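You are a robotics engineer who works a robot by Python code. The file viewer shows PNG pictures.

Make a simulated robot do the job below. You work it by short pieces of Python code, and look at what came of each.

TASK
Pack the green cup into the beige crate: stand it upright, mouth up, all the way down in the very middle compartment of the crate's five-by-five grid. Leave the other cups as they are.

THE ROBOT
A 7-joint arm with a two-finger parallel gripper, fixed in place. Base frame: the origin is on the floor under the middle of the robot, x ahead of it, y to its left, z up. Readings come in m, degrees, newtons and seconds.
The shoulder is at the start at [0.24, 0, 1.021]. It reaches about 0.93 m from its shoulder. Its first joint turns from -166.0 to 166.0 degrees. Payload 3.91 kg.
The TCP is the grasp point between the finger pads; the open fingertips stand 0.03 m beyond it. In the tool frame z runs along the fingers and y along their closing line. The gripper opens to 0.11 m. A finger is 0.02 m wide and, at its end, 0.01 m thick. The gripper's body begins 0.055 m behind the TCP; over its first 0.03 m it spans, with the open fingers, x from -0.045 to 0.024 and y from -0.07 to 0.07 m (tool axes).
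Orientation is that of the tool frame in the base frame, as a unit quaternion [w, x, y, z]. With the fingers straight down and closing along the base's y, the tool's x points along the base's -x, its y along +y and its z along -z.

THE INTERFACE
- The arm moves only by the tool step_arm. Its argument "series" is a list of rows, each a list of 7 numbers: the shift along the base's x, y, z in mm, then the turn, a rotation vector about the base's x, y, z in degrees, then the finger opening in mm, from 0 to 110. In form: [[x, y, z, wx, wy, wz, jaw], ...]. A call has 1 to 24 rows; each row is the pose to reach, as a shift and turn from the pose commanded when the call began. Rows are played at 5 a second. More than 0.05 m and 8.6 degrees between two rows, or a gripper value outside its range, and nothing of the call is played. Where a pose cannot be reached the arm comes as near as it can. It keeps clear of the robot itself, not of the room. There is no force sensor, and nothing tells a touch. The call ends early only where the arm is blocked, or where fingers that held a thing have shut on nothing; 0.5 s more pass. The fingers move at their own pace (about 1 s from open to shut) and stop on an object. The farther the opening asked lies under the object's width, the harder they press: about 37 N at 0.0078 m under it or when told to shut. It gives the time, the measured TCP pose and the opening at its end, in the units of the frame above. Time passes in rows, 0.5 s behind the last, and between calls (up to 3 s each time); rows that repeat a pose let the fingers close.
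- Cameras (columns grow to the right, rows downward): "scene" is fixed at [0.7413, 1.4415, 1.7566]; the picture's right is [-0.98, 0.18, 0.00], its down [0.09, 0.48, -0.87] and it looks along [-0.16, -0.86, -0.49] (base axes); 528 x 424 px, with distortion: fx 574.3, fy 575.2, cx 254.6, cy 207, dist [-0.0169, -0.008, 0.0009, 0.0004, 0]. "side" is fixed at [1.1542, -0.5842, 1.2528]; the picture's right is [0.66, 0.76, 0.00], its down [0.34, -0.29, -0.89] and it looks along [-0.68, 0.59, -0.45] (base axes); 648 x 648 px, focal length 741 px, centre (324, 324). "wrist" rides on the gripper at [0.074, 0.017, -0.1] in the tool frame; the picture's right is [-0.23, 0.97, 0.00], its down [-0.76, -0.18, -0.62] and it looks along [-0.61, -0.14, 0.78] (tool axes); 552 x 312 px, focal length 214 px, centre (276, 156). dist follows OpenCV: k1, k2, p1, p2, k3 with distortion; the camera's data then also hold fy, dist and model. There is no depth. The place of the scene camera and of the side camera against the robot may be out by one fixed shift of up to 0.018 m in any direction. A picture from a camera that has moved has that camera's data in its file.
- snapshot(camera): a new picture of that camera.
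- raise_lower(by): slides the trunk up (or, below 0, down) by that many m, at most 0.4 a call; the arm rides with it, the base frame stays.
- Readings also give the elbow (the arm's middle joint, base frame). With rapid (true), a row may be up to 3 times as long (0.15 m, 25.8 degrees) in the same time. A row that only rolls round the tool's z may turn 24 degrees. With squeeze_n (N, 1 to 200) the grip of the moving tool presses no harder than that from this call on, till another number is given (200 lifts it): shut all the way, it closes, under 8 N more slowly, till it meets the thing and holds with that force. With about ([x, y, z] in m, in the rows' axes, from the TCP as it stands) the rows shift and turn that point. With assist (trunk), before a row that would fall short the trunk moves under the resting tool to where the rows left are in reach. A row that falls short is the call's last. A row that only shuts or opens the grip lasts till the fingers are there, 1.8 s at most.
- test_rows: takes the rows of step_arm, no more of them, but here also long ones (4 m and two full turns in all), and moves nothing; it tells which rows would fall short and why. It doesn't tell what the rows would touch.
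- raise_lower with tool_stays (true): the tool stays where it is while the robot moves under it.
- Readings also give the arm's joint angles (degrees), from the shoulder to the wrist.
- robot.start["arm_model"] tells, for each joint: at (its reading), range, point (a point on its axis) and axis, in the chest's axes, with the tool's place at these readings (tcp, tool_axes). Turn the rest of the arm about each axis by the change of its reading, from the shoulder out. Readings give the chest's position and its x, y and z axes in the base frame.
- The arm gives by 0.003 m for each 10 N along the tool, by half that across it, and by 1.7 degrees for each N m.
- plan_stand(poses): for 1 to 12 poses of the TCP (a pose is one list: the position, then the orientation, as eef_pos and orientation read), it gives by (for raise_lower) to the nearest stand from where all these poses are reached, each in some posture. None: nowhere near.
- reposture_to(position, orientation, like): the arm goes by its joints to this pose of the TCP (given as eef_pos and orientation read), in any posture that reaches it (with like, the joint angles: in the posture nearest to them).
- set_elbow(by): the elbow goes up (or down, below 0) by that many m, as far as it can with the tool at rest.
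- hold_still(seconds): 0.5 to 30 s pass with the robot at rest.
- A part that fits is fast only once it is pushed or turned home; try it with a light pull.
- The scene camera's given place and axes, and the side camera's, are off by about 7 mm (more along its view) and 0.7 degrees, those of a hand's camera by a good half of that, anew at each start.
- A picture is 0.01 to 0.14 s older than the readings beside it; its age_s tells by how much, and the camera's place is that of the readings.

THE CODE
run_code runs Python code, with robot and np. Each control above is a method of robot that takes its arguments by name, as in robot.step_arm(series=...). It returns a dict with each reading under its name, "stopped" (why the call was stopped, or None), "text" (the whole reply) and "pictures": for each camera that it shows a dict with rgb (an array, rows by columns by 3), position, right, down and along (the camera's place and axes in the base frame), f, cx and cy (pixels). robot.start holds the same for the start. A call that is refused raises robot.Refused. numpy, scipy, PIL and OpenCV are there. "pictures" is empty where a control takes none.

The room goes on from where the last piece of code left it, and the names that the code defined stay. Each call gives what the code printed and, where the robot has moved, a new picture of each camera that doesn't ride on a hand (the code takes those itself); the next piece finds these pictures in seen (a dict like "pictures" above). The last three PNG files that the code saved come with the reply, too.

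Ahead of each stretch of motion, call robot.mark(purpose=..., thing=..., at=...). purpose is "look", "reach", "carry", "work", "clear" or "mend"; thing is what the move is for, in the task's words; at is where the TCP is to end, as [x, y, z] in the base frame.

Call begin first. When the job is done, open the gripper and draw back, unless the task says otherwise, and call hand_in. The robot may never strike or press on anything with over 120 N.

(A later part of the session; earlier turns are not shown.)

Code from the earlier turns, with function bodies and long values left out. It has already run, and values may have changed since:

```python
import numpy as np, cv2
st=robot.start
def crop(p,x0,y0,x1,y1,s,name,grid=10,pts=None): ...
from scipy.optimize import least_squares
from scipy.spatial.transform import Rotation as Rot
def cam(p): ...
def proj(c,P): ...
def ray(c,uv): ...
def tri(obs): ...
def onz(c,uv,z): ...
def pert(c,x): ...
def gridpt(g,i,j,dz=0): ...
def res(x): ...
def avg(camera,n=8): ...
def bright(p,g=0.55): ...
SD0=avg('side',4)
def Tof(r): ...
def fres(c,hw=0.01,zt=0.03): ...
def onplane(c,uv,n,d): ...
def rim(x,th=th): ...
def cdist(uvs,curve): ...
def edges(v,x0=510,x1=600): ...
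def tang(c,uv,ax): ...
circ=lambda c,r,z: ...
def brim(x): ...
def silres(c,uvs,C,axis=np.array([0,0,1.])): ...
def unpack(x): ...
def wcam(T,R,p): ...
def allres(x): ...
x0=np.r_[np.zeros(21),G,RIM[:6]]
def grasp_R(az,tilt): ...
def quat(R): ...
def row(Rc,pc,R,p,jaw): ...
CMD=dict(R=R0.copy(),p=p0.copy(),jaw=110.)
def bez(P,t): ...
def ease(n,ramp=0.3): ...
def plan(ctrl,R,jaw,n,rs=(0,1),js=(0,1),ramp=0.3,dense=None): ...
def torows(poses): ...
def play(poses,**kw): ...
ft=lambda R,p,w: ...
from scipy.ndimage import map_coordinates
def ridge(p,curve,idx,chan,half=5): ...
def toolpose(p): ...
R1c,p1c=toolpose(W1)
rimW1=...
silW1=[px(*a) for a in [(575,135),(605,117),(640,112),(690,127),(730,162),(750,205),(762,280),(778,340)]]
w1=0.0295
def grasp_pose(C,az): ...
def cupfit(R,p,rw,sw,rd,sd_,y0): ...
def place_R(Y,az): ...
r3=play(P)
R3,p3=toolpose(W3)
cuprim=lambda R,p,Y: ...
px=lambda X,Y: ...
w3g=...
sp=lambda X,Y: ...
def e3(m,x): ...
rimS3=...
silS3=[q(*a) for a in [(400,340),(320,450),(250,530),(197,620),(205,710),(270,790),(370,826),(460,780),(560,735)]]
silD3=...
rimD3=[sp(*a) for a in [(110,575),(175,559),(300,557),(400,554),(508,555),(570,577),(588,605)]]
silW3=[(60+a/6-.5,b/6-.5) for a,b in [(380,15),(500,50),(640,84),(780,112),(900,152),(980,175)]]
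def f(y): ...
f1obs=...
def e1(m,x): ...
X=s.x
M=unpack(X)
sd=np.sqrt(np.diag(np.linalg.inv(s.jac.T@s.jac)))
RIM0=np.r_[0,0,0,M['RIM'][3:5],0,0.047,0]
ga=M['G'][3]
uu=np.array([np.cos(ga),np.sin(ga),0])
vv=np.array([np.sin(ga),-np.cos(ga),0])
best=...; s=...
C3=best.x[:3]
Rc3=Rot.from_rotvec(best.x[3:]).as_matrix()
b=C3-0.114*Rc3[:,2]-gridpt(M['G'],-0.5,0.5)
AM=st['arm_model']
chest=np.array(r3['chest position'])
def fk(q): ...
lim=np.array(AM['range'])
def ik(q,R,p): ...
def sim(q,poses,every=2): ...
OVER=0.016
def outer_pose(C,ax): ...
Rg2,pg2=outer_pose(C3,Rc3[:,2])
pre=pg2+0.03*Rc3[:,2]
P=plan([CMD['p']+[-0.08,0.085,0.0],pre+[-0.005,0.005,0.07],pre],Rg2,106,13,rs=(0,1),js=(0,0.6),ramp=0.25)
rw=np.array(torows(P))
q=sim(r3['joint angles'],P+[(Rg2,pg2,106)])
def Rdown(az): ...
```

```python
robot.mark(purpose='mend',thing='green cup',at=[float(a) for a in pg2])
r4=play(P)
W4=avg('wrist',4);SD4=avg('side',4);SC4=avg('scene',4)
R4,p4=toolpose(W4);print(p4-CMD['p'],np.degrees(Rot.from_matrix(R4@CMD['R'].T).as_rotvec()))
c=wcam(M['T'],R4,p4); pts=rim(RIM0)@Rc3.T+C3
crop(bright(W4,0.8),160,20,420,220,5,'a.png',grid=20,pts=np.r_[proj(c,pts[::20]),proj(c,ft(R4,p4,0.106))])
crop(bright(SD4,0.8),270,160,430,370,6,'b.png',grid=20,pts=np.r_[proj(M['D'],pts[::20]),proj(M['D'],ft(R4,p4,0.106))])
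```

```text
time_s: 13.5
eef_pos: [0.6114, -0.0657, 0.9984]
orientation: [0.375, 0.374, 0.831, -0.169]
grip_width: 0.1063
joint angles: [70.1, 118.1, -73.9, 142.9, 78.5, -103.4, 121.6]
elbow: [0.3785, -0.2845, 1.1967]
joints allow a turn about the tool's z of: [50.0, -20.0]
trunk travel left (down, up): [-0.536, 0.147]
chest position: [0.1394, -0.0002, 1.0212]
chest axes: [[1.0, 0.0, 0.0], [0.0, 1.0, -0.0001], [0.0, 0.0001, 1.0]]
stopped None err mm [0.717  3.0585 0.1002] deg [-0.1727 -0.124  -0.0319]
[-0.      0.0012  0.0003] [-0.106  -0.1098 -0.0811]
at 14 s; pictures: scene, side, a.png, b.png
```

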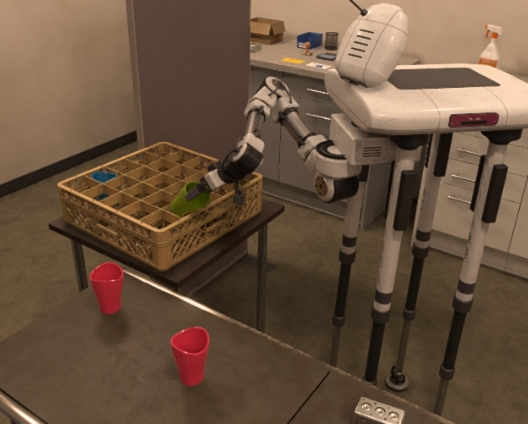

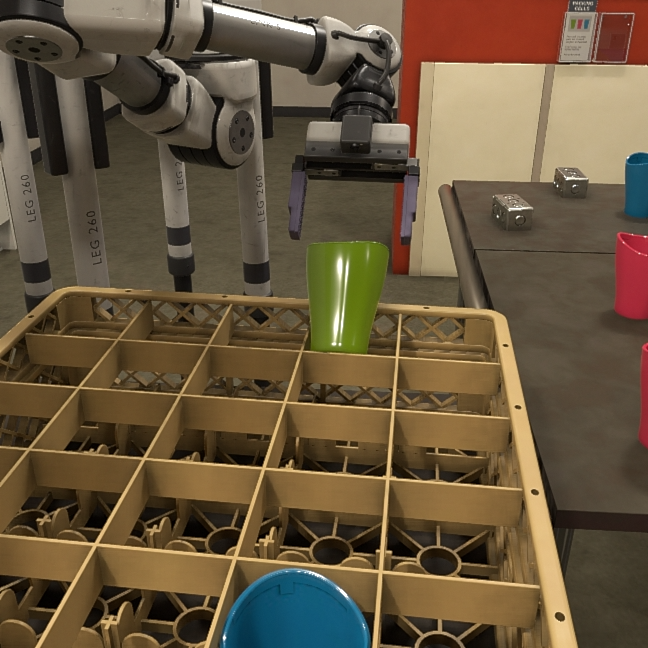

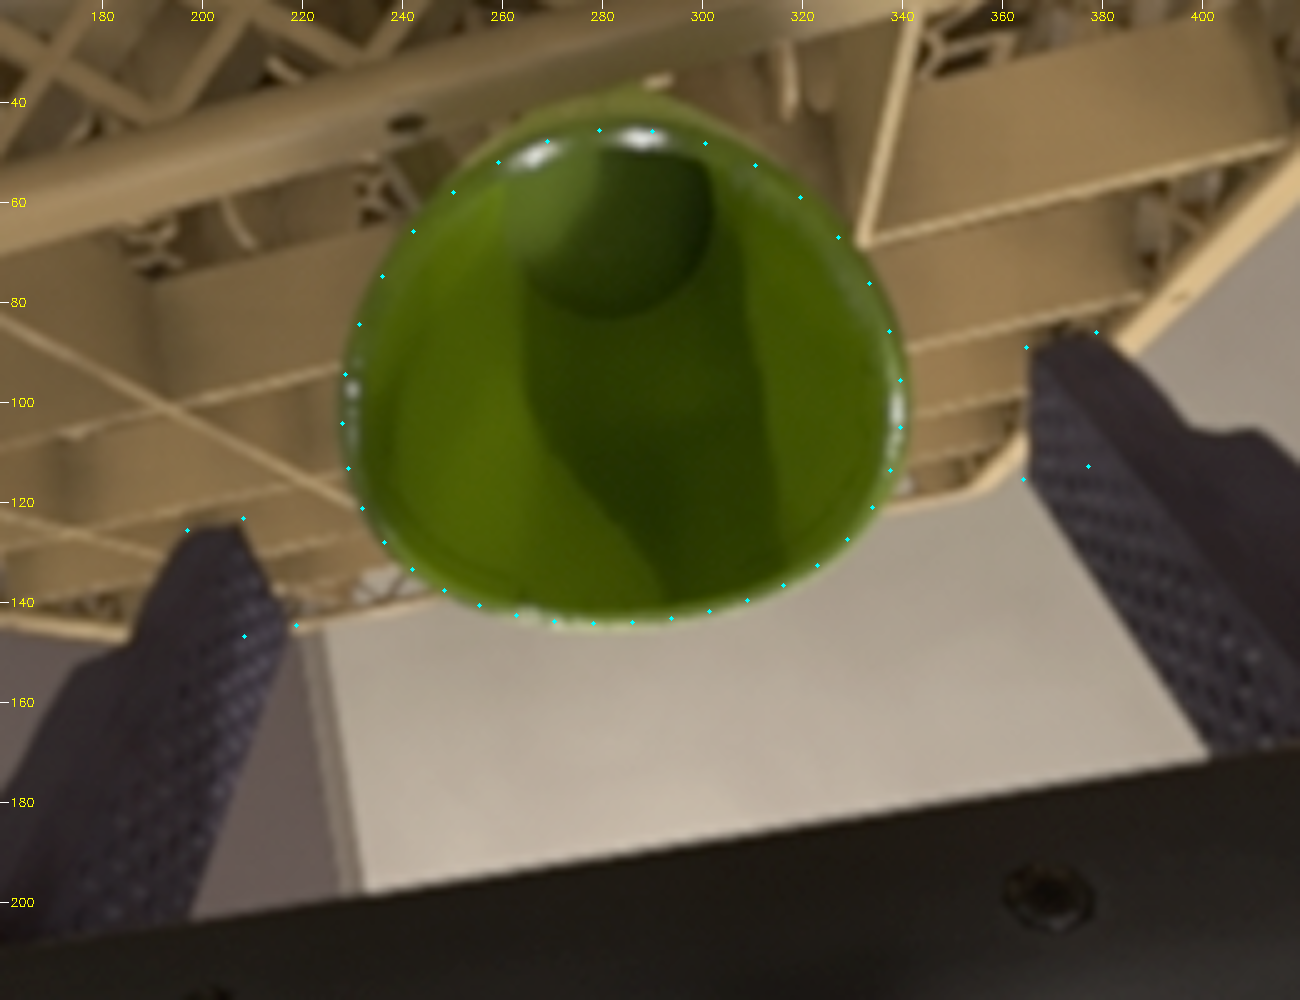

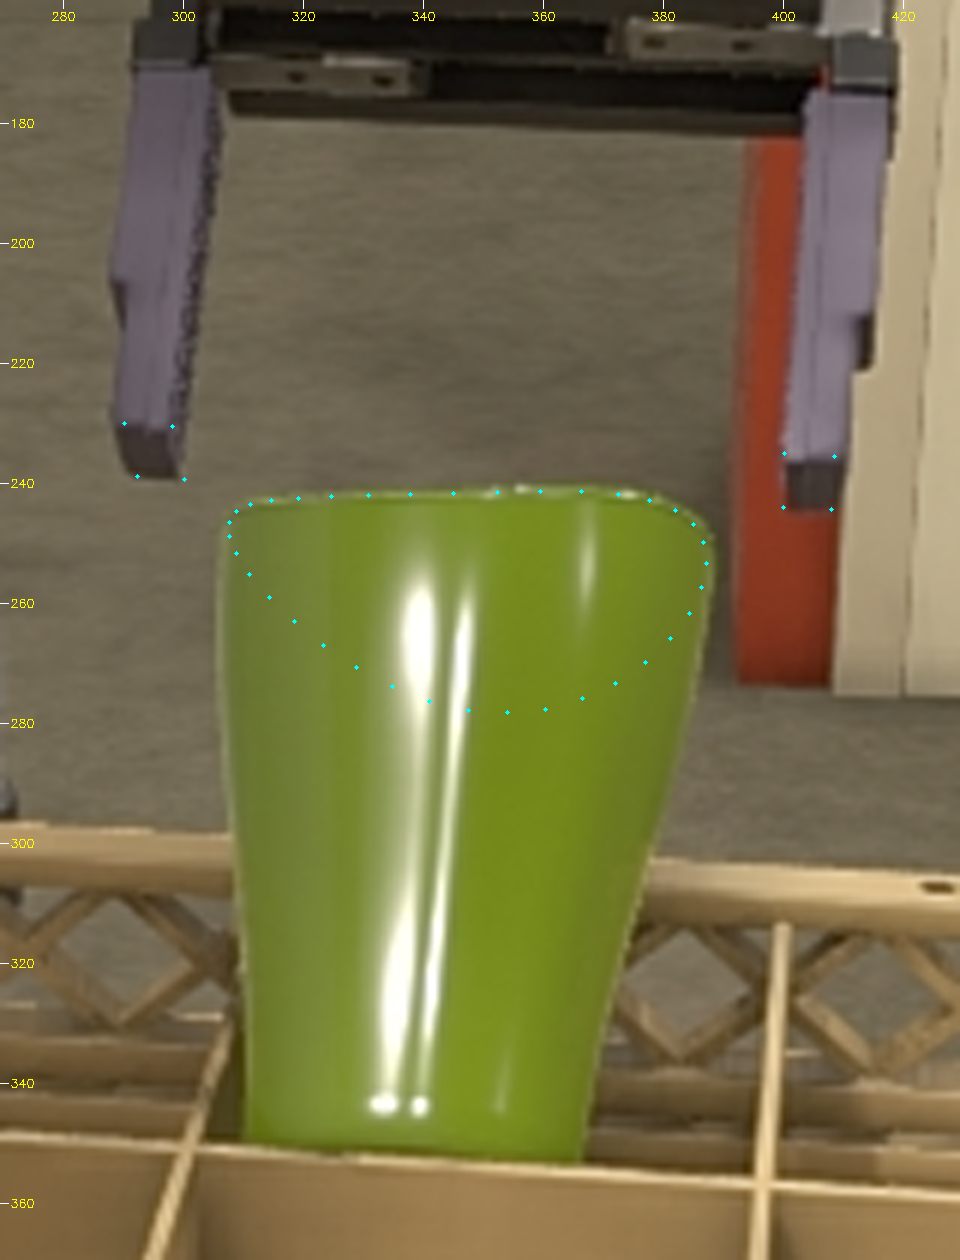

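```python
rimW4=[(160+a/5-.5,20+b/5-.5) for a,b in [(350,390),(352,440),(365,320),(405,250),(465,192),(533,155),(590,138),(642,137),(700,150),(770,190),(830,245),(875,315),(897,410),(887,470),(845,540),(780,586),(700,612),(610,622),(530,616),(440,587),(385,540)]]
def f4(y):
    Rc=Rot.from_rotvec(y[3:6]).as_matrix(); pts=rim(RIM0)@Rc.T+y[:3]
    return np.r_[f(y),cdist(rimW4,proj(wcam(M['T'],R4,p4),pts))/0.8]
s=least_squares(f4,best.x,x_scale=[.001]*3+[.01]*3,diff_step=1e-4)
C4=s.x[:3];Rc4=Rot.from_rotvec(s.x[3:]).as_matrix(); print(s.cost,C4,Rc4[:,2],'in tool',R4.T@(C4-p4),R4.T@Rc4[:,2])
assert np.linalg.norm(C4-C3)<0.003
CMD['p']=(CMD['p']+p4)/2+ (p4-CMD['p'])*0.25
Rg2,pg2=outer_pose(C4,Rc4[:,2])
P=plan([pg2],Rg2,98,4,ramp=0.4)+[(Rg2,pg2,0)]
robot.mark(purpose='mend',thing='green cup',at=[float(a) for a in pg2])
r5=play(P,squeeze_n=35)
W5=avg('wrist',4);SD5=avg('side',4)
R5,p5=toolpose(W5);print(p5-CMD['p'],np.degrees(Rot.from_matrix(R5@CMD['R'].T).as_rotvec()))
c=wcam(M['T'],R5,p5); pts=rim(RIM0)@Rc4.T+C4
crop(bright(W5,0.8),160,20,420,220,5,'a.png',grid=20,pts=np.r_[proj(c,pts[::20])])
crop(bright(SD5,0.8),270,160,430,370,6,'b.png',grid=20,pts=np.r_[proj(M['D'],pts[::20]),silD3])
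```

```text
26.832944696343805 [ 0.6366 -0.0983  0.9647] [-0.4922  0.5511  0.6738] in tool [-0.0012 -0.0009  0.0526] [-0.0155 -0.0035 -0.9999]
time_s: 15.8
eef_pos: [0.6271, -0.085, 0.9784]
orientation: [0.369, 0.372, 0.835, -0.165]
grip_width: 0.0833
joint angles: [71.6, 115.8, -78.2, 141.8, 73.5, -100.6, 118.9]
elbow: [0.3738, -0.2938, 1.1834]
joints allow a turn about the tool's z of: [50.0, -20.0]
trunk travel left (down, up): [-0.536, 0.147]
chest position: [0.1394, -0.0002, 1.0212]
chest axes: [[1.0, 0.0, 0.0], [0.0, 1.0, 0.0], [0.0, 0.0, 1.0]]
stopped None err mm [ 0.9021  1.5963 -0.5954] deg [-0.0912 -0.0036  0.1815]
[ 0.0002 -0.0004 -0.001 ] [-0.1871  0.0947  0.115 ]
at 16 s; pictures: scene, side, a.png, b.png
```

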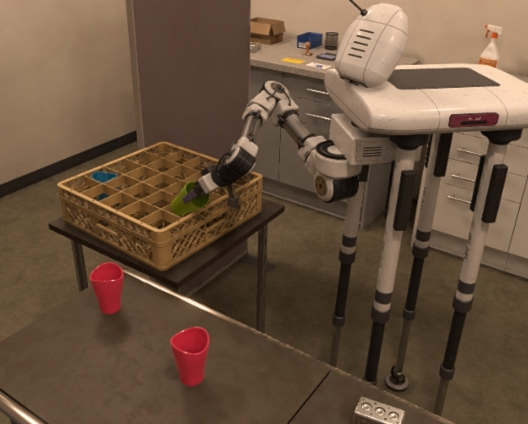

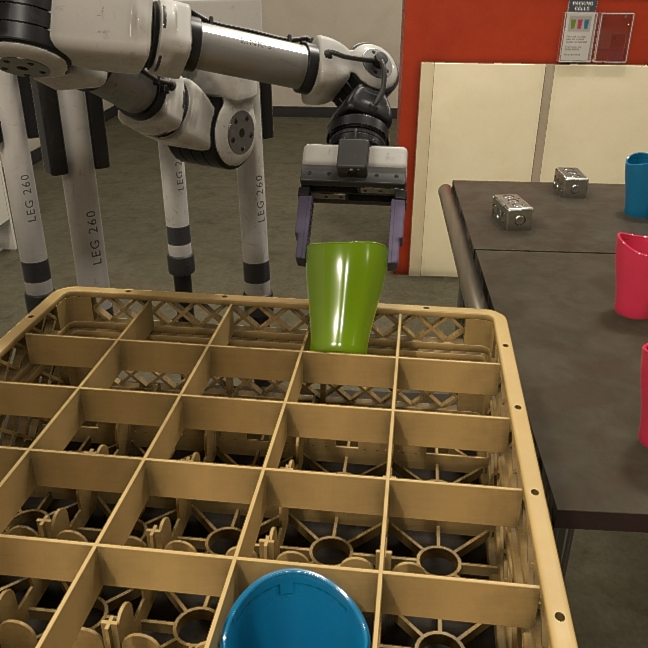

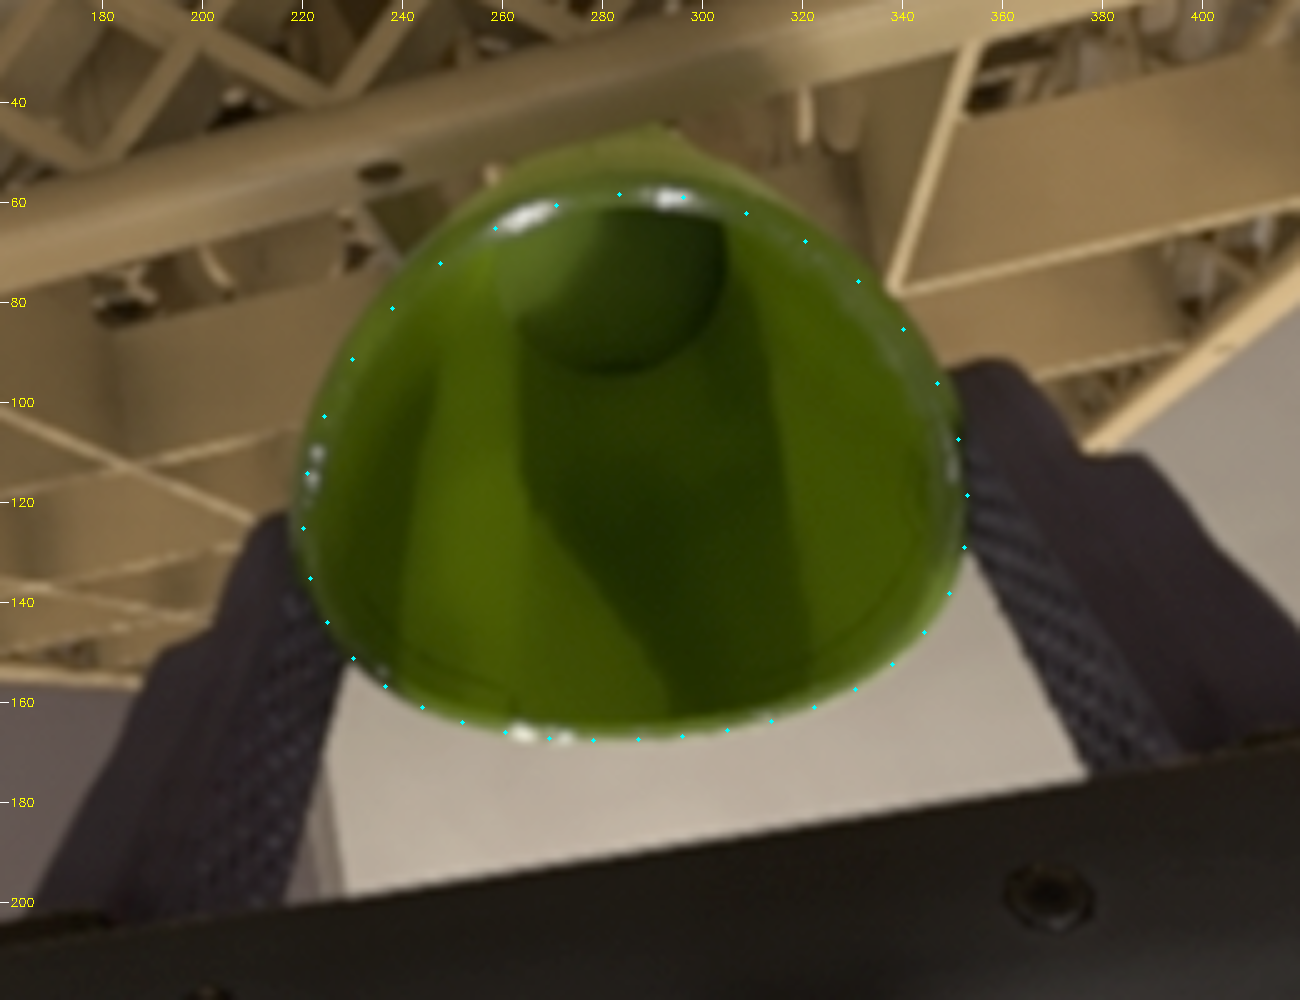

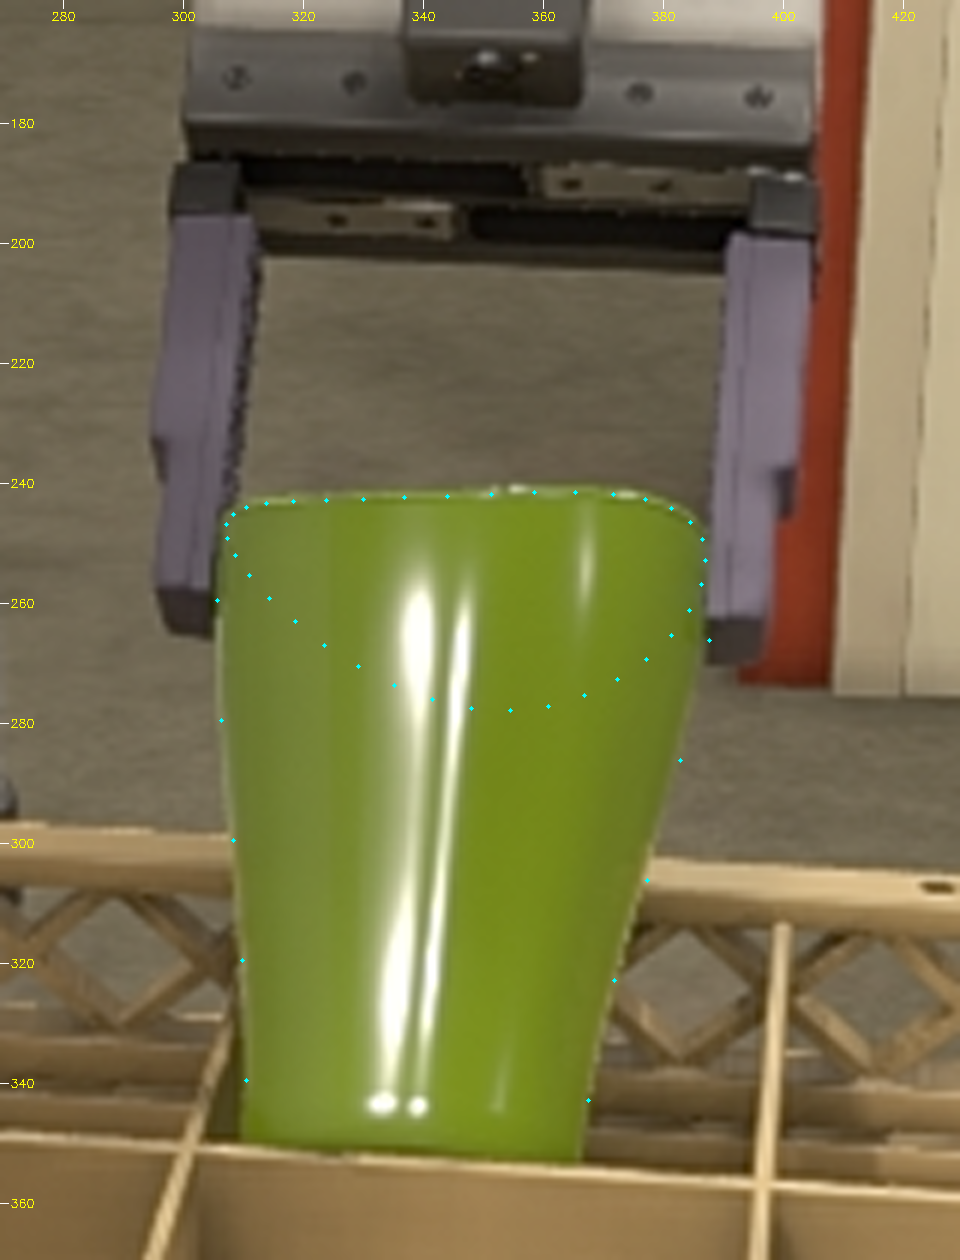

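```python
ax0=-CMD['R'][:,2]; Lf=0.0212+0.114
F0=CMD['p']-Lf*ax0
yv=CMD['R'][:,1]; Rup=Rdown(np.arctan2(yv[1],yv[0])); rv=Rot.from_matrix(Rup@CMD['R'].T).as_rotvec()
P=[]
for s_ in ease(10,0.3):
    a=np.clip((s_-0.04)/0.96,0,1)
    R=Rot.from_rotvec(rv*a).as_matrix()@CMD['R']
    F=F0+ax0*0.016*(1-(1-s_)**4)+np.array([0,0,0.031])*s_+uu*0.012*s_**3
    P.append((R,F-Lf*R[:,2],0)); b=F-gridpt(M['G'],-0.5,0.5); print(np.round([b@uu*1000,b@vv*1000,b[2]*1000,np.degrees(np.arccos(-R[2,2]))],1),P[-1][1])
t=robot.test_rows(series=torows(P))['text'];print(t); assert 'every row' in t
robot.mark(purpose='mend',thing='green cup',at=[float(a) for a in P[-1][1]])
r6=play(P)
W6=avg('wrist',4);SD6=avg('side',4);SC6=avg('scene',4)
R6,p6=toolpose(W6);print(p6-CMD['p'],np.degrees(Rot.from_matrix(R6@CMD['R'].T).as_rotvec()))
Y5=np.r_[R5.T@(C4-p5),Rot.from_matrix(R5.T@Rc4).as_rotvec(),0,0]
c=wcam(M['T'],R6,p6); pts=cuprim(R6,p6,Y5)
crop(bright(W6,0.8),160,20,420,220,5,'a.png',grid=20,pts=np.r_[proj(c,pts[::20])])
crop(bright(SD6,0.8),260,130,430,370,5,'b.png',grid=20,pts=np.r_[proj(M['D'],pts[::20])])
```

```text
[ 30.5  13.  -13.1  47.6] [ 0.6252 -0.0855  0.9814]
[27.2 13.1 -7.2 43.5] [ 0.6275 -0.0881  0.9941]
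[24.2 13.1 -0.5 37.4] [ 0.6328 -0.094   1.0102]
[22.6 13.1  5.2 31.1] [ 0.64   -0.102   1.0243]
[22.4 13.1 10.2 24.8] [ 0.6486 -0.1116  1.0362]
[23.4 13.1 14.6 18.5] [ 0.6584 -0.1227  1.0461]
[25.4 13.1 18.7 12.2] [ 0.6693 -0.1349  1.0542]
[28.3 13.1 22.5  6.1] [ 0.6807 -0.1476  1.0603]
[31.  13.1 25.3  1.6] [ 0.6895 -0.1575  1.0638]
code20:10: RuntimeWarning: invalid value encountered in arccos
  P.append((R,F-Lf*R[:,2],0)); b=F-gridpt(M['G'],-0.5,0.5); print(np.round([b@uu*1000,b@vv*1000,b[2]*1000,np.degrees(np.arccos(-R[2,2]))],1),P[-1][1])
[32.2 13.1 26.3  nan] [ 0.6928 -0.1613  1.0649]
every row is in reach
time_s: 18.3
eef_pos: [0.6946, -0.1615, 1.0667]
orientation: [0.002, 0.409, 0.913, 0.001]
grip_width: 0.0833
joint angles: [70.7, 110.0, -70.8, 94.1, 112.0, -106.3, 78.2]
elbow: [0.382, -0.3062, 1.1544]
joints allow a turn about the tool's z of: [60.0, -250.0]
trunk travel left (down, up): [-0.536, 0.147]
chest position: [0.1399, 0.0007, 1.0218]
chest axes: [[1.0, 0.0, -0.0001], [0.0, 1.0, -0.0001], [0.0001, 0.0001, 1.0]]
stopped None err mm [ 1.7711 -0.2322  1.8225] deg [ 0.0109 -0.2559 -0.0282]
[ 0.0015 -0.0039  0.0011] [-0.0329 -0.1666 -0.0373]
at 18 s; pictures: scene, side, a.png, b.png
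```

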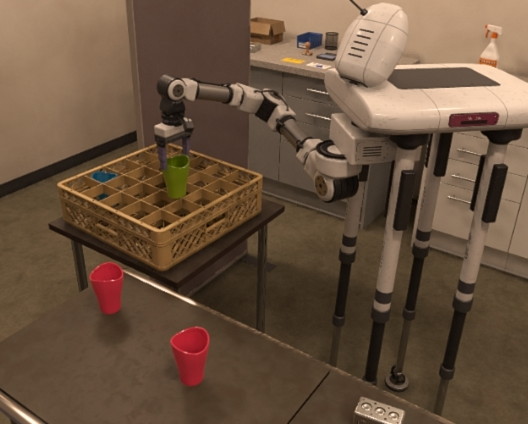

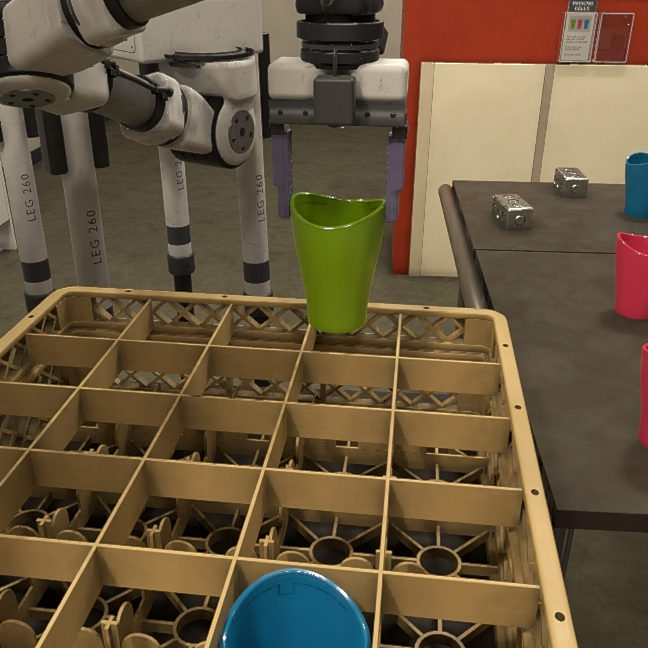

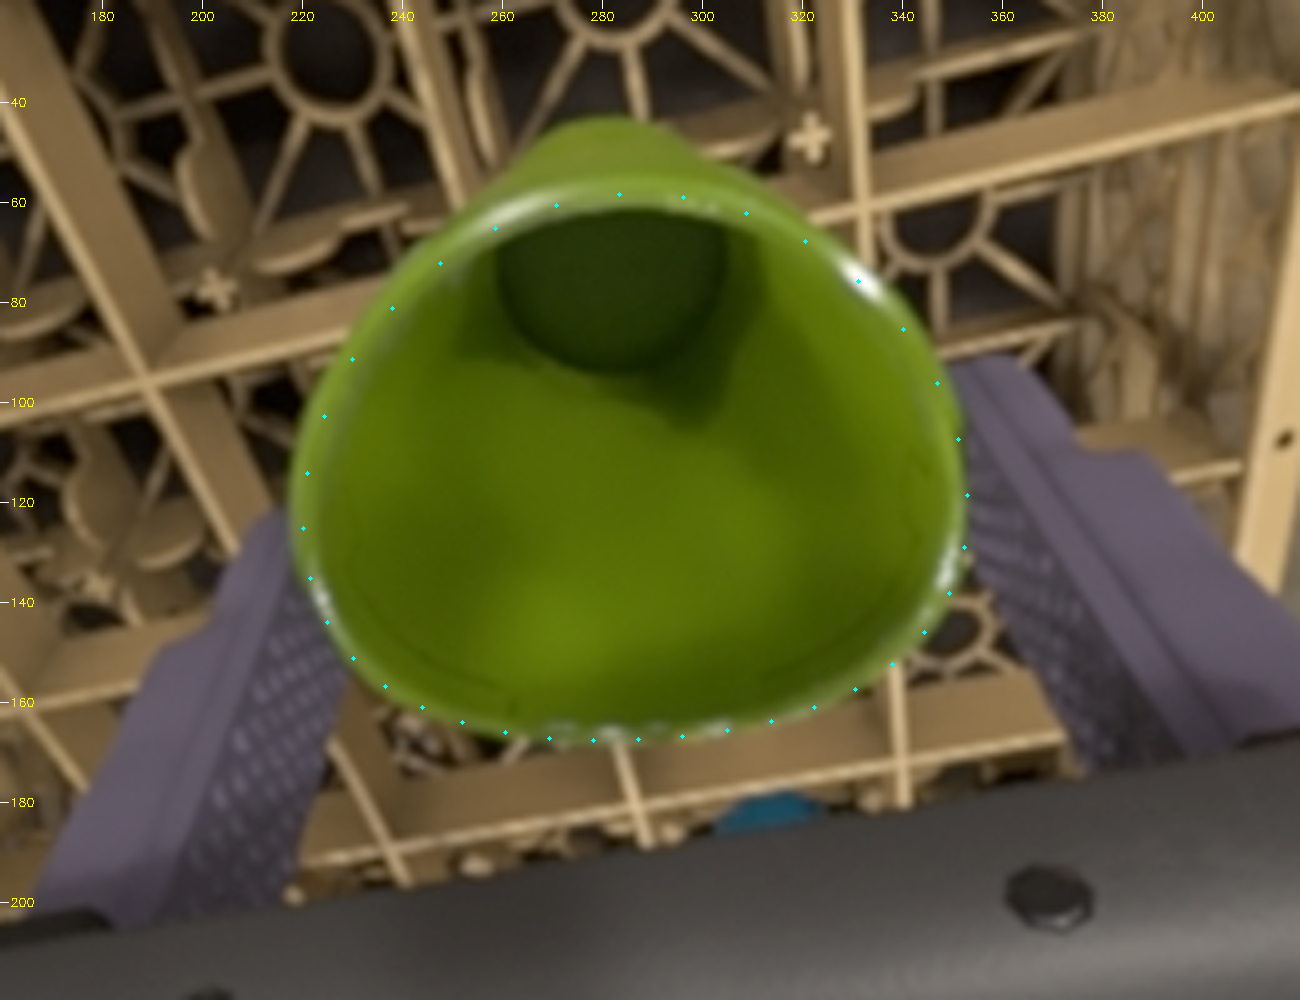

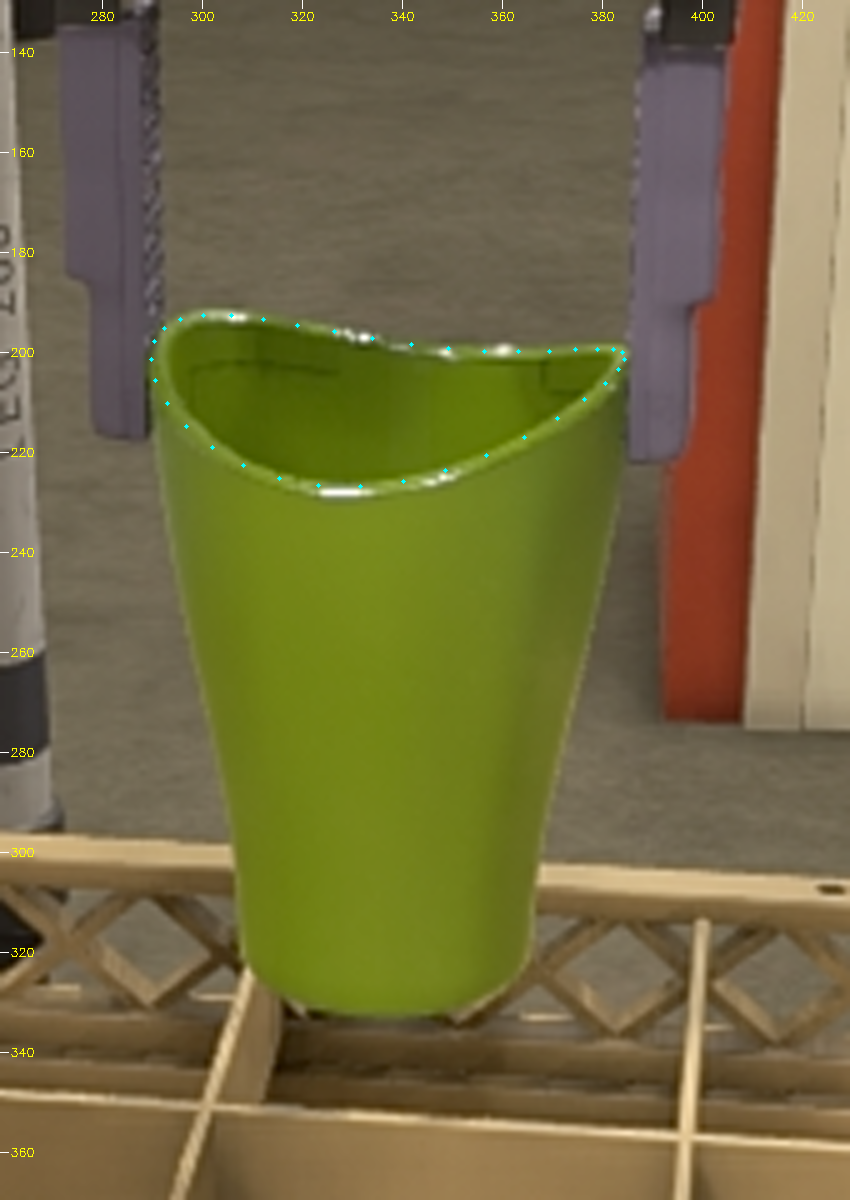

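```python
CMD['p']=p6.copy()
Gc=M['G'][:3].copy(); Rp=Rdown(M['G'][3]+np.pi/4)
top=np.r_[Gc[:2],1.040]; hov=np.r_[Gc[:2],Gc[2]+0.03+0.016]
a=CMD['p']
dense=np.r_[np.array([bez([a,(a+top)/2+[0,0,0.03],top+[0,0,0.045],top+[0,0,0.03],top],t) for t in np.linspace(0,1,200)]),np.linspace(top,hov,100)[1:]]
P=plan(None,Rp,0,16,rs=(0,0.62),ramp=0.3,dense=dense)
for R,p,j in P: print(np.round((p-Gc-[0,0,0.135])*1000))
rw=np.array(torows(P)); print(np.linalg.norm(np.diff(rw[:,:3],axis=0),axis=1).max(),np.linalg.norm(np.diff(rw[:,3:6],axis=0),axis=1).max())
assert all(np.linalg.norm((p-Gc)[:2])<0.004 or p[2]-Gc[2]-0.135>0.012 for R,p,j in P)
t=robot.test_rows(series=torows(P))['text'];print(t); assert 'every row' in t
robot.mark(purpose='carry',thing='green cup',at=[float(Gc[0]),float(Gc[1]),float(Gc[2]+0.016)])
r7=play(P)
W7=avg('wrist',4);SD7=avg('side',4);SC7=avg('scene',4)
R7,p7=toolpose(W7);print(p7-CMD['p'],np.degrees(Rot.from_matrix(R7@CMD['R'].T).as_rotvec()))
allg=np.array([gridpt(M['G'],i,j) for i in range(4) for j in range(4)])
c=wcam(M['T'],R7,p7); pts=cuprim(R7,p7,Y5)
crop(bright(W7,0.8),130,0,450,210,5,'a.png',grid=20,pts=np.r_[proj(c,pts[::20]),proj(c,allg)])
crop(bright(SD7,0.8),120,320,310,490,7,'b.png',grid=20,pts=np.r_[proj(M['D'],pts[::20]),proj(M['D'],allg),proj(M['D'],ft(R7,p7,0.0833))])
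```

```text
[-39. 158.  28.]
[-37. 148.  30.]
[-33. 132.  33.]
[-28. 112.  36.]
[-23.  91.  38.]
[-17.  69.  40.]
[-12.  47.  40.]
[-6. 25. 38.]
[-2.  6. 28.]
[-0.  0.  7.]
[  0.   0. -15.]
[  0.   0. -38.]
[  0.   0. -58.]
[  0.   0. -75.]
[  0.   0. -85.]
[  0.   0. -89.]
22.47787307465103 5.812166841894353
every row is in reach
time_s: 21.9
eef_pos: [0.7334, -0.3228, 0.9483]
orientation: [0.001, 0.727, 0.686, -0.001]
grip_width: 0.0833
joint angles: [73.1, 102.6, -85.4, 77.8, 101.4, -97.1, 99.3]
elbow: [0.3764, -0.3243, 1.1002]
joints allow a turn about the tool's z of: [70.0, -270.0]
trunk travel left (down, up): [-0.536, 0.147]
chest position: [0.1402, 0.0002, 1.0218]
chest axes: [[1.0, 0.0, -0.0001], [0.0, 1.0, 0.0001], [0.0001, -0.0001, 1.0]]
stopped None err mm [-0.917   3.6121 -1.0398] deg [-0.1621  0.0048  0.0999]
[-0.0004  0.002  -0.0001] [-0.1114  0.0486  0.0087]
at 22 s; pictures: scene, side, a.png, b.png
```

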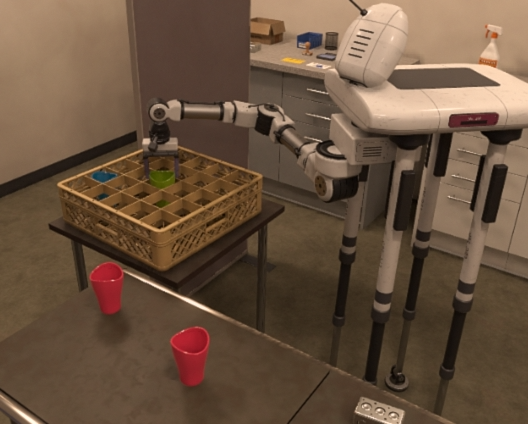

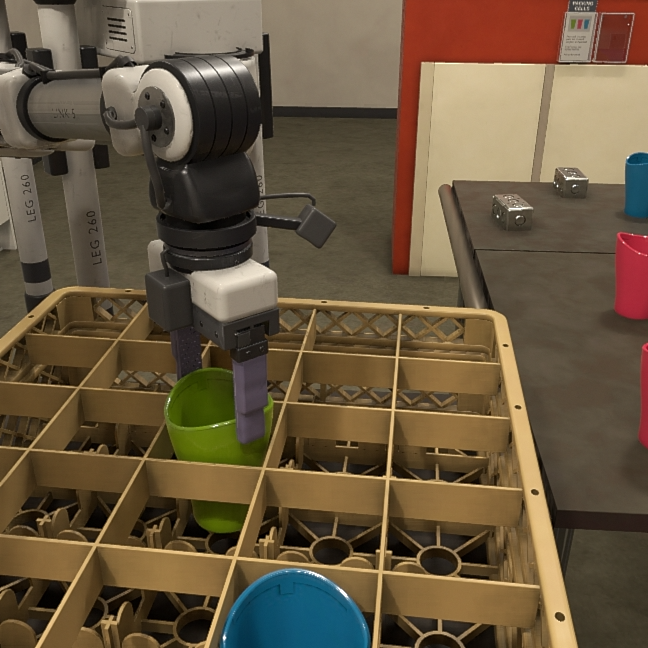

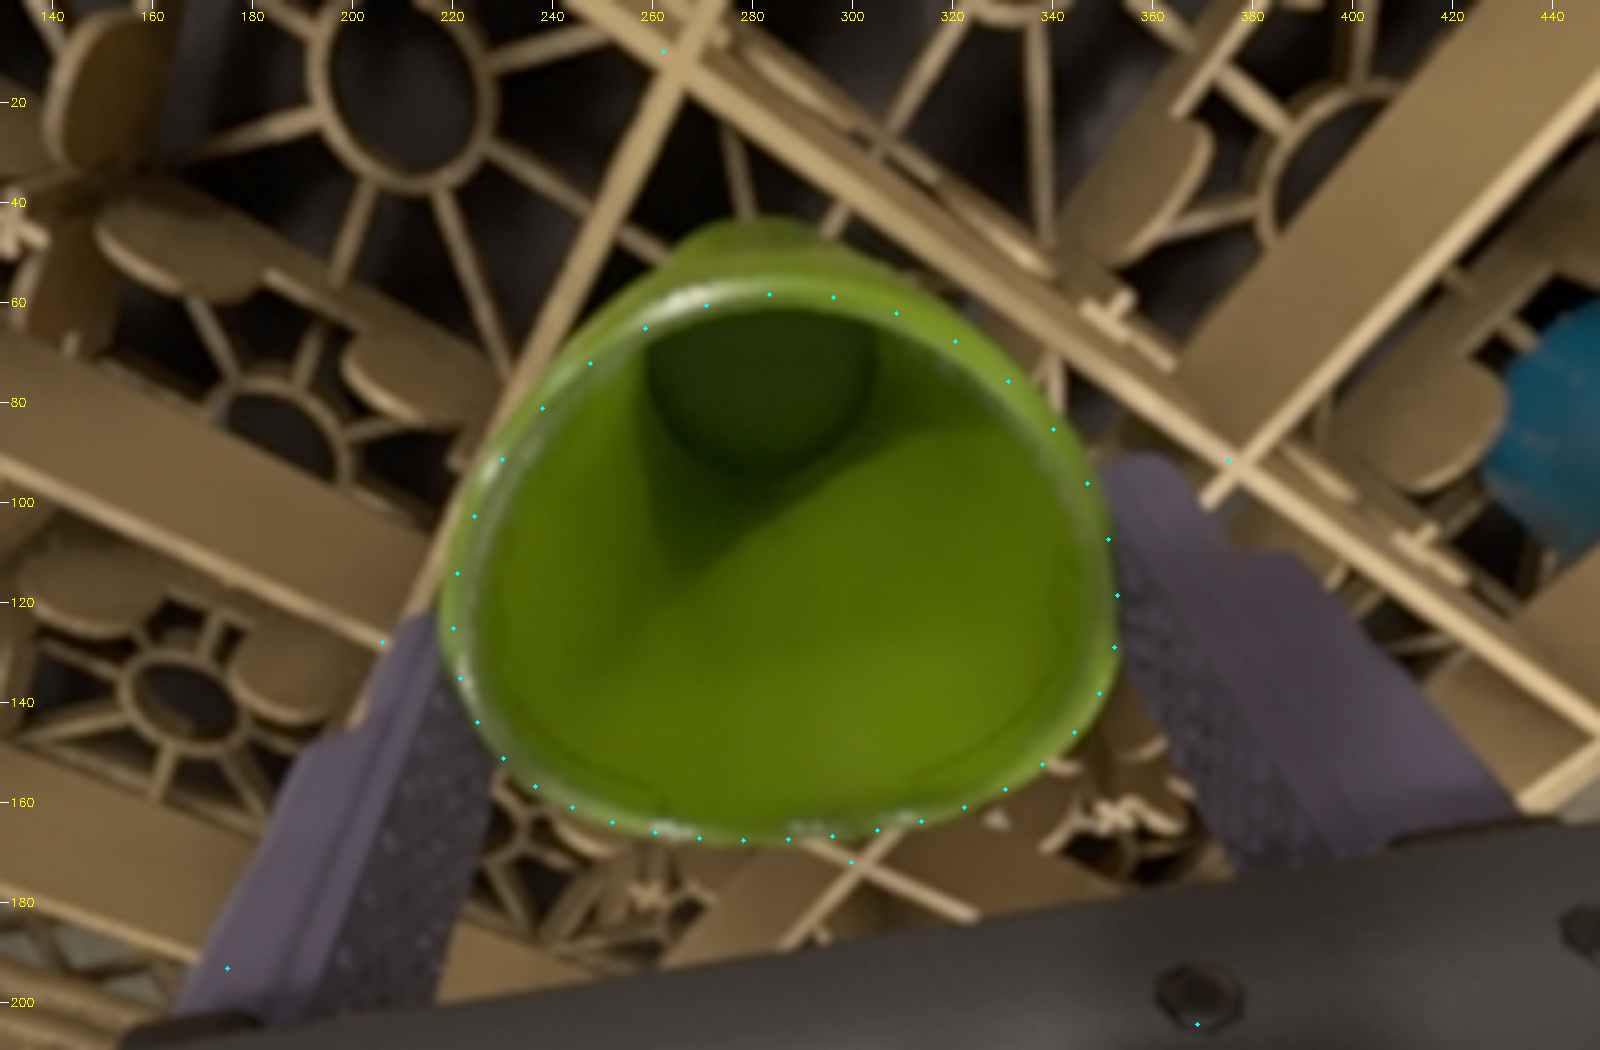

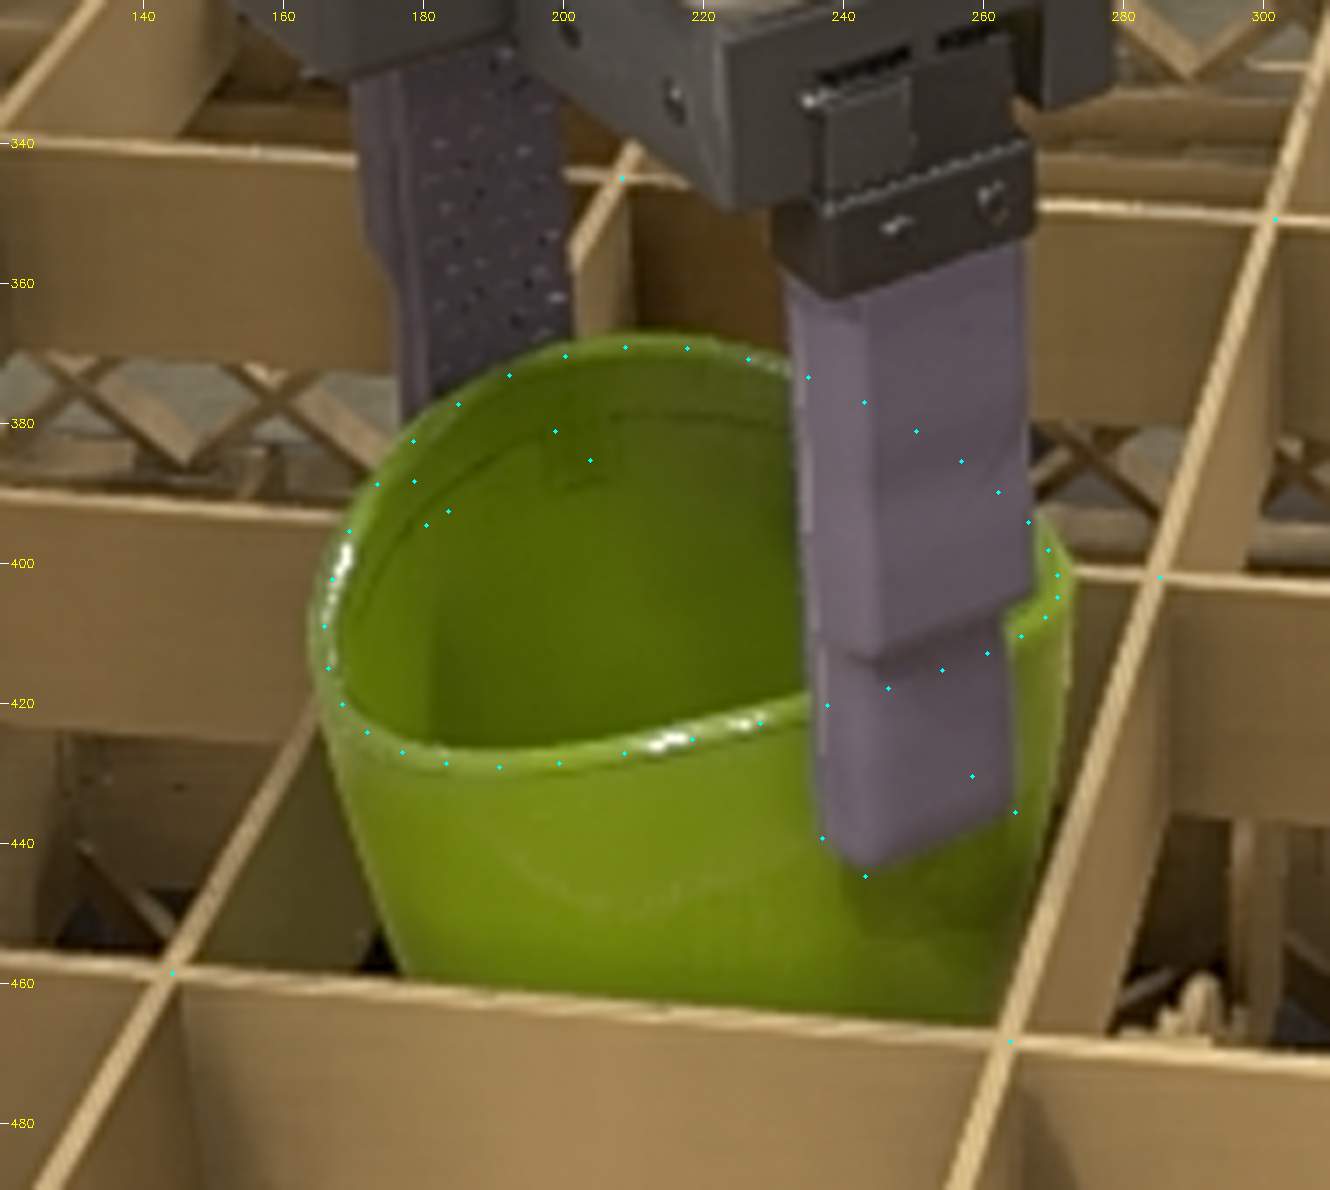

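```python
lum=lambda a:a[...,0]*0.5+a[...,1]*0.4+a[...,2]*0.1
def linepts(p,c,Gx,segs,half,off=(0,0)):
    im=lum(p['rgb'].astype(float));out=[]
    for (a,b) in segs:
        A=gridpt(Gx,*a);B=gridpt(Gx,*b)
        for t in np.linspace(0,1,5):
            Q=A+(B-A)*t; u0=proj(c,Q)[0]+off; d=proj(c,Q+(B-A)*0.01)[0]+off-u0; d/=np.linalg.norm(d); n=np.array([-d[1],d[0]])
            if not(4<u0[0]<im.shape[1]-4 and 4<u0[1]<im.shape[0]-4): continue
            s_=np.linspace(-half,half,20*half+1)
            v=np.mean([map_coordinates(im,[u0[1]+k*d[1]+s_*n[1],u0[0]+k*d[0]+s_*n[0]],order=3) for k in(-2,-1,0,1,2)],0)
            gr=np.gradient(v);k=v.argmax()
            if k<8 or k>len(v)-8: continue
            lo=gr[:k].argmax();hi=k+gr[k:].argmin()
            wd=np.linalg.norm(np.cross(onz(c,u0+n*s_[lo],Gx[2])-onz(c,u0+n*s_[hi],Gx[2]),(B-A)/np.linalg.norm(B-A)))
            out.append((a,b,u0+n*(s_[lo]+s_[hi])/2,wd))
    return out
def lineres(c,Gx,L):
    r=[]
    for a,b,uv,_ in L:
        A,B=proj(c,np.array([gridpt(Gx,*a),gridpt(Gx,*b)]));d=(B-A)/np.linalg.norm(B-A);r.append(d[0]*(uv-A)[1]-d[1]*(uv-A)[0])
    return np.array(r)
segW=[((1,1.08),(1,1.42)),((1.1,1),(1.9,1)),((2,0.3),(2,0.9)),((2.1,1),(2.8,1)),((0.3,2),(0.9,2)),((2.08,2),(2.25,2)),((2,2.08),(2,2.25)),((0.4,3),(0.85,3))]
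segD=[((2,0.1),(2,0.9)),((2,1.1),(2,1.9)),((2,2.1),(2,2.9)),((1.1,1),(1.9,1)),((1.6,2),(1.9,2)),((2.1,1),(2.9,1)),((2.1,2),(2.9,2)),((1,0.1),(1,0.9)),((1,2.2),(1,2.9)),((3,0.1),(3,0.9)),((3,1.1),(3,1.9)),((0.1,0),(0.9,0)),((2.1,0),(2.9,0)),((0.1,3),(0.9,3)),((1.1,3),(1.9,3)),((0,0.1),(0,0.9)),((0,2.5),(0,2.9))]
LW7=linepts(W7,wcam(M['T'],R7,p7),M['G'],segW,6,off=np.array([2,2])); LD7=linepts(SD7,M['D'],M['G'],segD,5); LD0=linepts(SD0,M['D'],M['G'],segD,5)
print('divider width',np.median([l[3] for l in LW7]),np.median([l[3] for l in LD7]))
def gfit(c,L): return least_squares(lambda d:lineres(c,M['G']+np.r_[d[0],d[1],0,d[2],0],L),[0,0,0],x_scale=0.001,loss='soft_l1',f_scale=0.3).x
dG=gfit(M['D'],LD7)-gfit(M['D'],LD0); print('crate moved',dG*1000)
dGv=np.r_[dG[0],dG[1],0,dG[2],0]
rimW7=[(130+a/5-.5,b/5-.5) for a,b in [(466,685),(456,620),(468,540),(490,472),(545,408),(600,352),(685,300),(770,293),(840,297),(900,315),(960,348),(1010,388),(1055,440),(1085,492),(1103,550),(1110,610),(1095,692),(1040,762),(980,803),(905,824),(800,834),(740,836),(670,830),(570,803),(505,755)]]
rimD7=[(120+a/7-.5,320+b/7-.5) for a,b in [(343,560),(326,630),(342,705),(400,750),(460,762),(560,759),(668,742),(742,724),(790,710),(380,485),(457,403),(565,352),(655,342),(750,356),(785,370),(1050,548),(1062,590),(1025,630)]]
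crop(bright(SD7,0.8),225,355,280,450,14,'a.png',grid=5)
crop(bright(SD7,0.8),160,325,215,400,14,'b.png',grid=5)
def tool7(x): return Rot.from_rotvec(x[35:38]).as_matrix()@R7,p7+x[32:35]
def e7(m,x):
    R,p=tool7(x);c=wcam(m['T'],R,p);Gx=m['G']+dGv
    r=list(x[32:35]/0.002)+list(x[35:38]/0.002)
    r+=list(lineres(c,Gx,LW7)/0.6)+list(lineres(m['D'],Gx,LD7)/0.4)
    y=x[38:44]; pts=(rim(np.r_[0,0,0,m['RIM'][3:5],0,0.047,0])@Rot.from_rotvec(y[3:6]).as_matrix().T+y[:3])@R.T+p
    r+=list(cdist(rimW7,proj(c,pts))/1.0)+list(cdist(rimD7,proj(m['D'],pts))/0.6)+[(y[1]+0.005*Rot.from_rotvec(y[3:6]).as_matrix()[1,2])/0.0002]
    r+=list((proj(m['D'],p+R@[0,0.04165+0.0085,0.03])[0]-(120+938/7-.5,320+843/7-.5))/0.5)
    return r
extra=[e1,e3,e7]
s=least_squares(allres,np.r_[X[:32],np.zeros(6),Y5[:6]],x_scale=0.001,loss='soft_l1',f_scale=1.5); X7=s.x; M7=unpack(X7)
Rt,pt=tool7(X7); G7=M7['G']+dGv
print(s.cost,len(s.fun),G7,M7['RIM'],X7[32:38],'cup in tool',X7[38:41],Rot.from_rotvec(X7[41:44]).as_matrix()[:,2])
print('cell centre in tool',Rt.T@(G7[:3]-pt)*1000,'base',(G7[:3]-pt)*1000,'rot needed',np.degrees(Rot.from_matrix(Rdown(G7[3]+np.pi/4)@Rt.T).as_rotvec()))
print(np.round(e7(M7,X7),1))
```

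```text
divider width 0.0031886575346639088 0.0027450977481815004
crate moved [0.0315 0.0017 0.2145]
65.45797720597085 383 [ 0.7345 -0.3261  0.9039 -0.844   0.0913] [0.6718 0.2452 0.8726 0.0412 0.006  0.9794 0.047  0.    ] [-0.0013  0.0017 -0.0002 -0.0001  0.0006 -0.0012] cup in tool [-0.0003 -0.0001  0.0207] [-0.0049 -0.0042 -1.    ]
cell centre in tool [-3.1475  2.1208 45.1105] base [  1.8604  -3.3633 -45.1064] rot needed [ 0.1179 -0.0827  0.1278]
[-0.6  0.9 -0.1 -0.1  0.3 -0.6 -0.5 -0.3 -0.3 -0.2  0.8  0.3  0.4  0.1
  0.4  0.2  0.1 -0.1  0.  -0.1 -0.1 -0.   0.2 -0.2 -0.4  0.1 -0.  -0.1
 -0.  -0.2 -0.2 -0.2 -0.3 -0.4 -0.4 -0.2 -0.   0.  -0.1  0.1 -0.1  0.1
 -0.1 -0.   0.1  0.   1.1 -0.4 -0.1 -0.2 -0.5 -0.2 -0.5 -0.4 -0.4  0.1
  0.1  2.4  0.4  0.4  0.3  0.3  0.4  0.4  0.3  0.1  0.2  0.2  0.2  0.3
  0.1  0.3  0.3  0.4  0.3  0.1  0.   0.3  0.1  0.1 -0.1 -0.   0.1  0.1
 -0.  -0.1  0.2  0.1  0.  -0.2 -0.1  1.5  0.  -0.3 -0.3  0.2  0.1 -0.3
  0.1 -0.1  0.8  0.1  0.2  0.6  0.6  0.4  0.3  0.5 -1.9  0.1 -0.   0.
 -0.1 -0.  -0.  -0.1 -0.2 -0.1 -0.1  0.1  0.2  0.2 -0.4  0.   0.1  0.3
  0.5 -0.2  0.  -0.5  0.7  0.7  0.6 -0.7  0.7 -0.4 -2.  -0.1 -0.2  0.
  0.4  0.5  0.5  0.5  0.9  0.8  0.1 -0.  -1.  -0.6  0.1 -0.1 -0.1 -0.2
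  0.3  0.6 -0.2 -0.6 -0.2  0.1 -0.  -0.4 -0.1  0.3  0.3 -0.4 -0.6 -0.5
 -0.1  0.8 -0.6 -1.   0.3 -0.5  0.9 -1.2]
at 22 s; pictures: a.png, b.png
```

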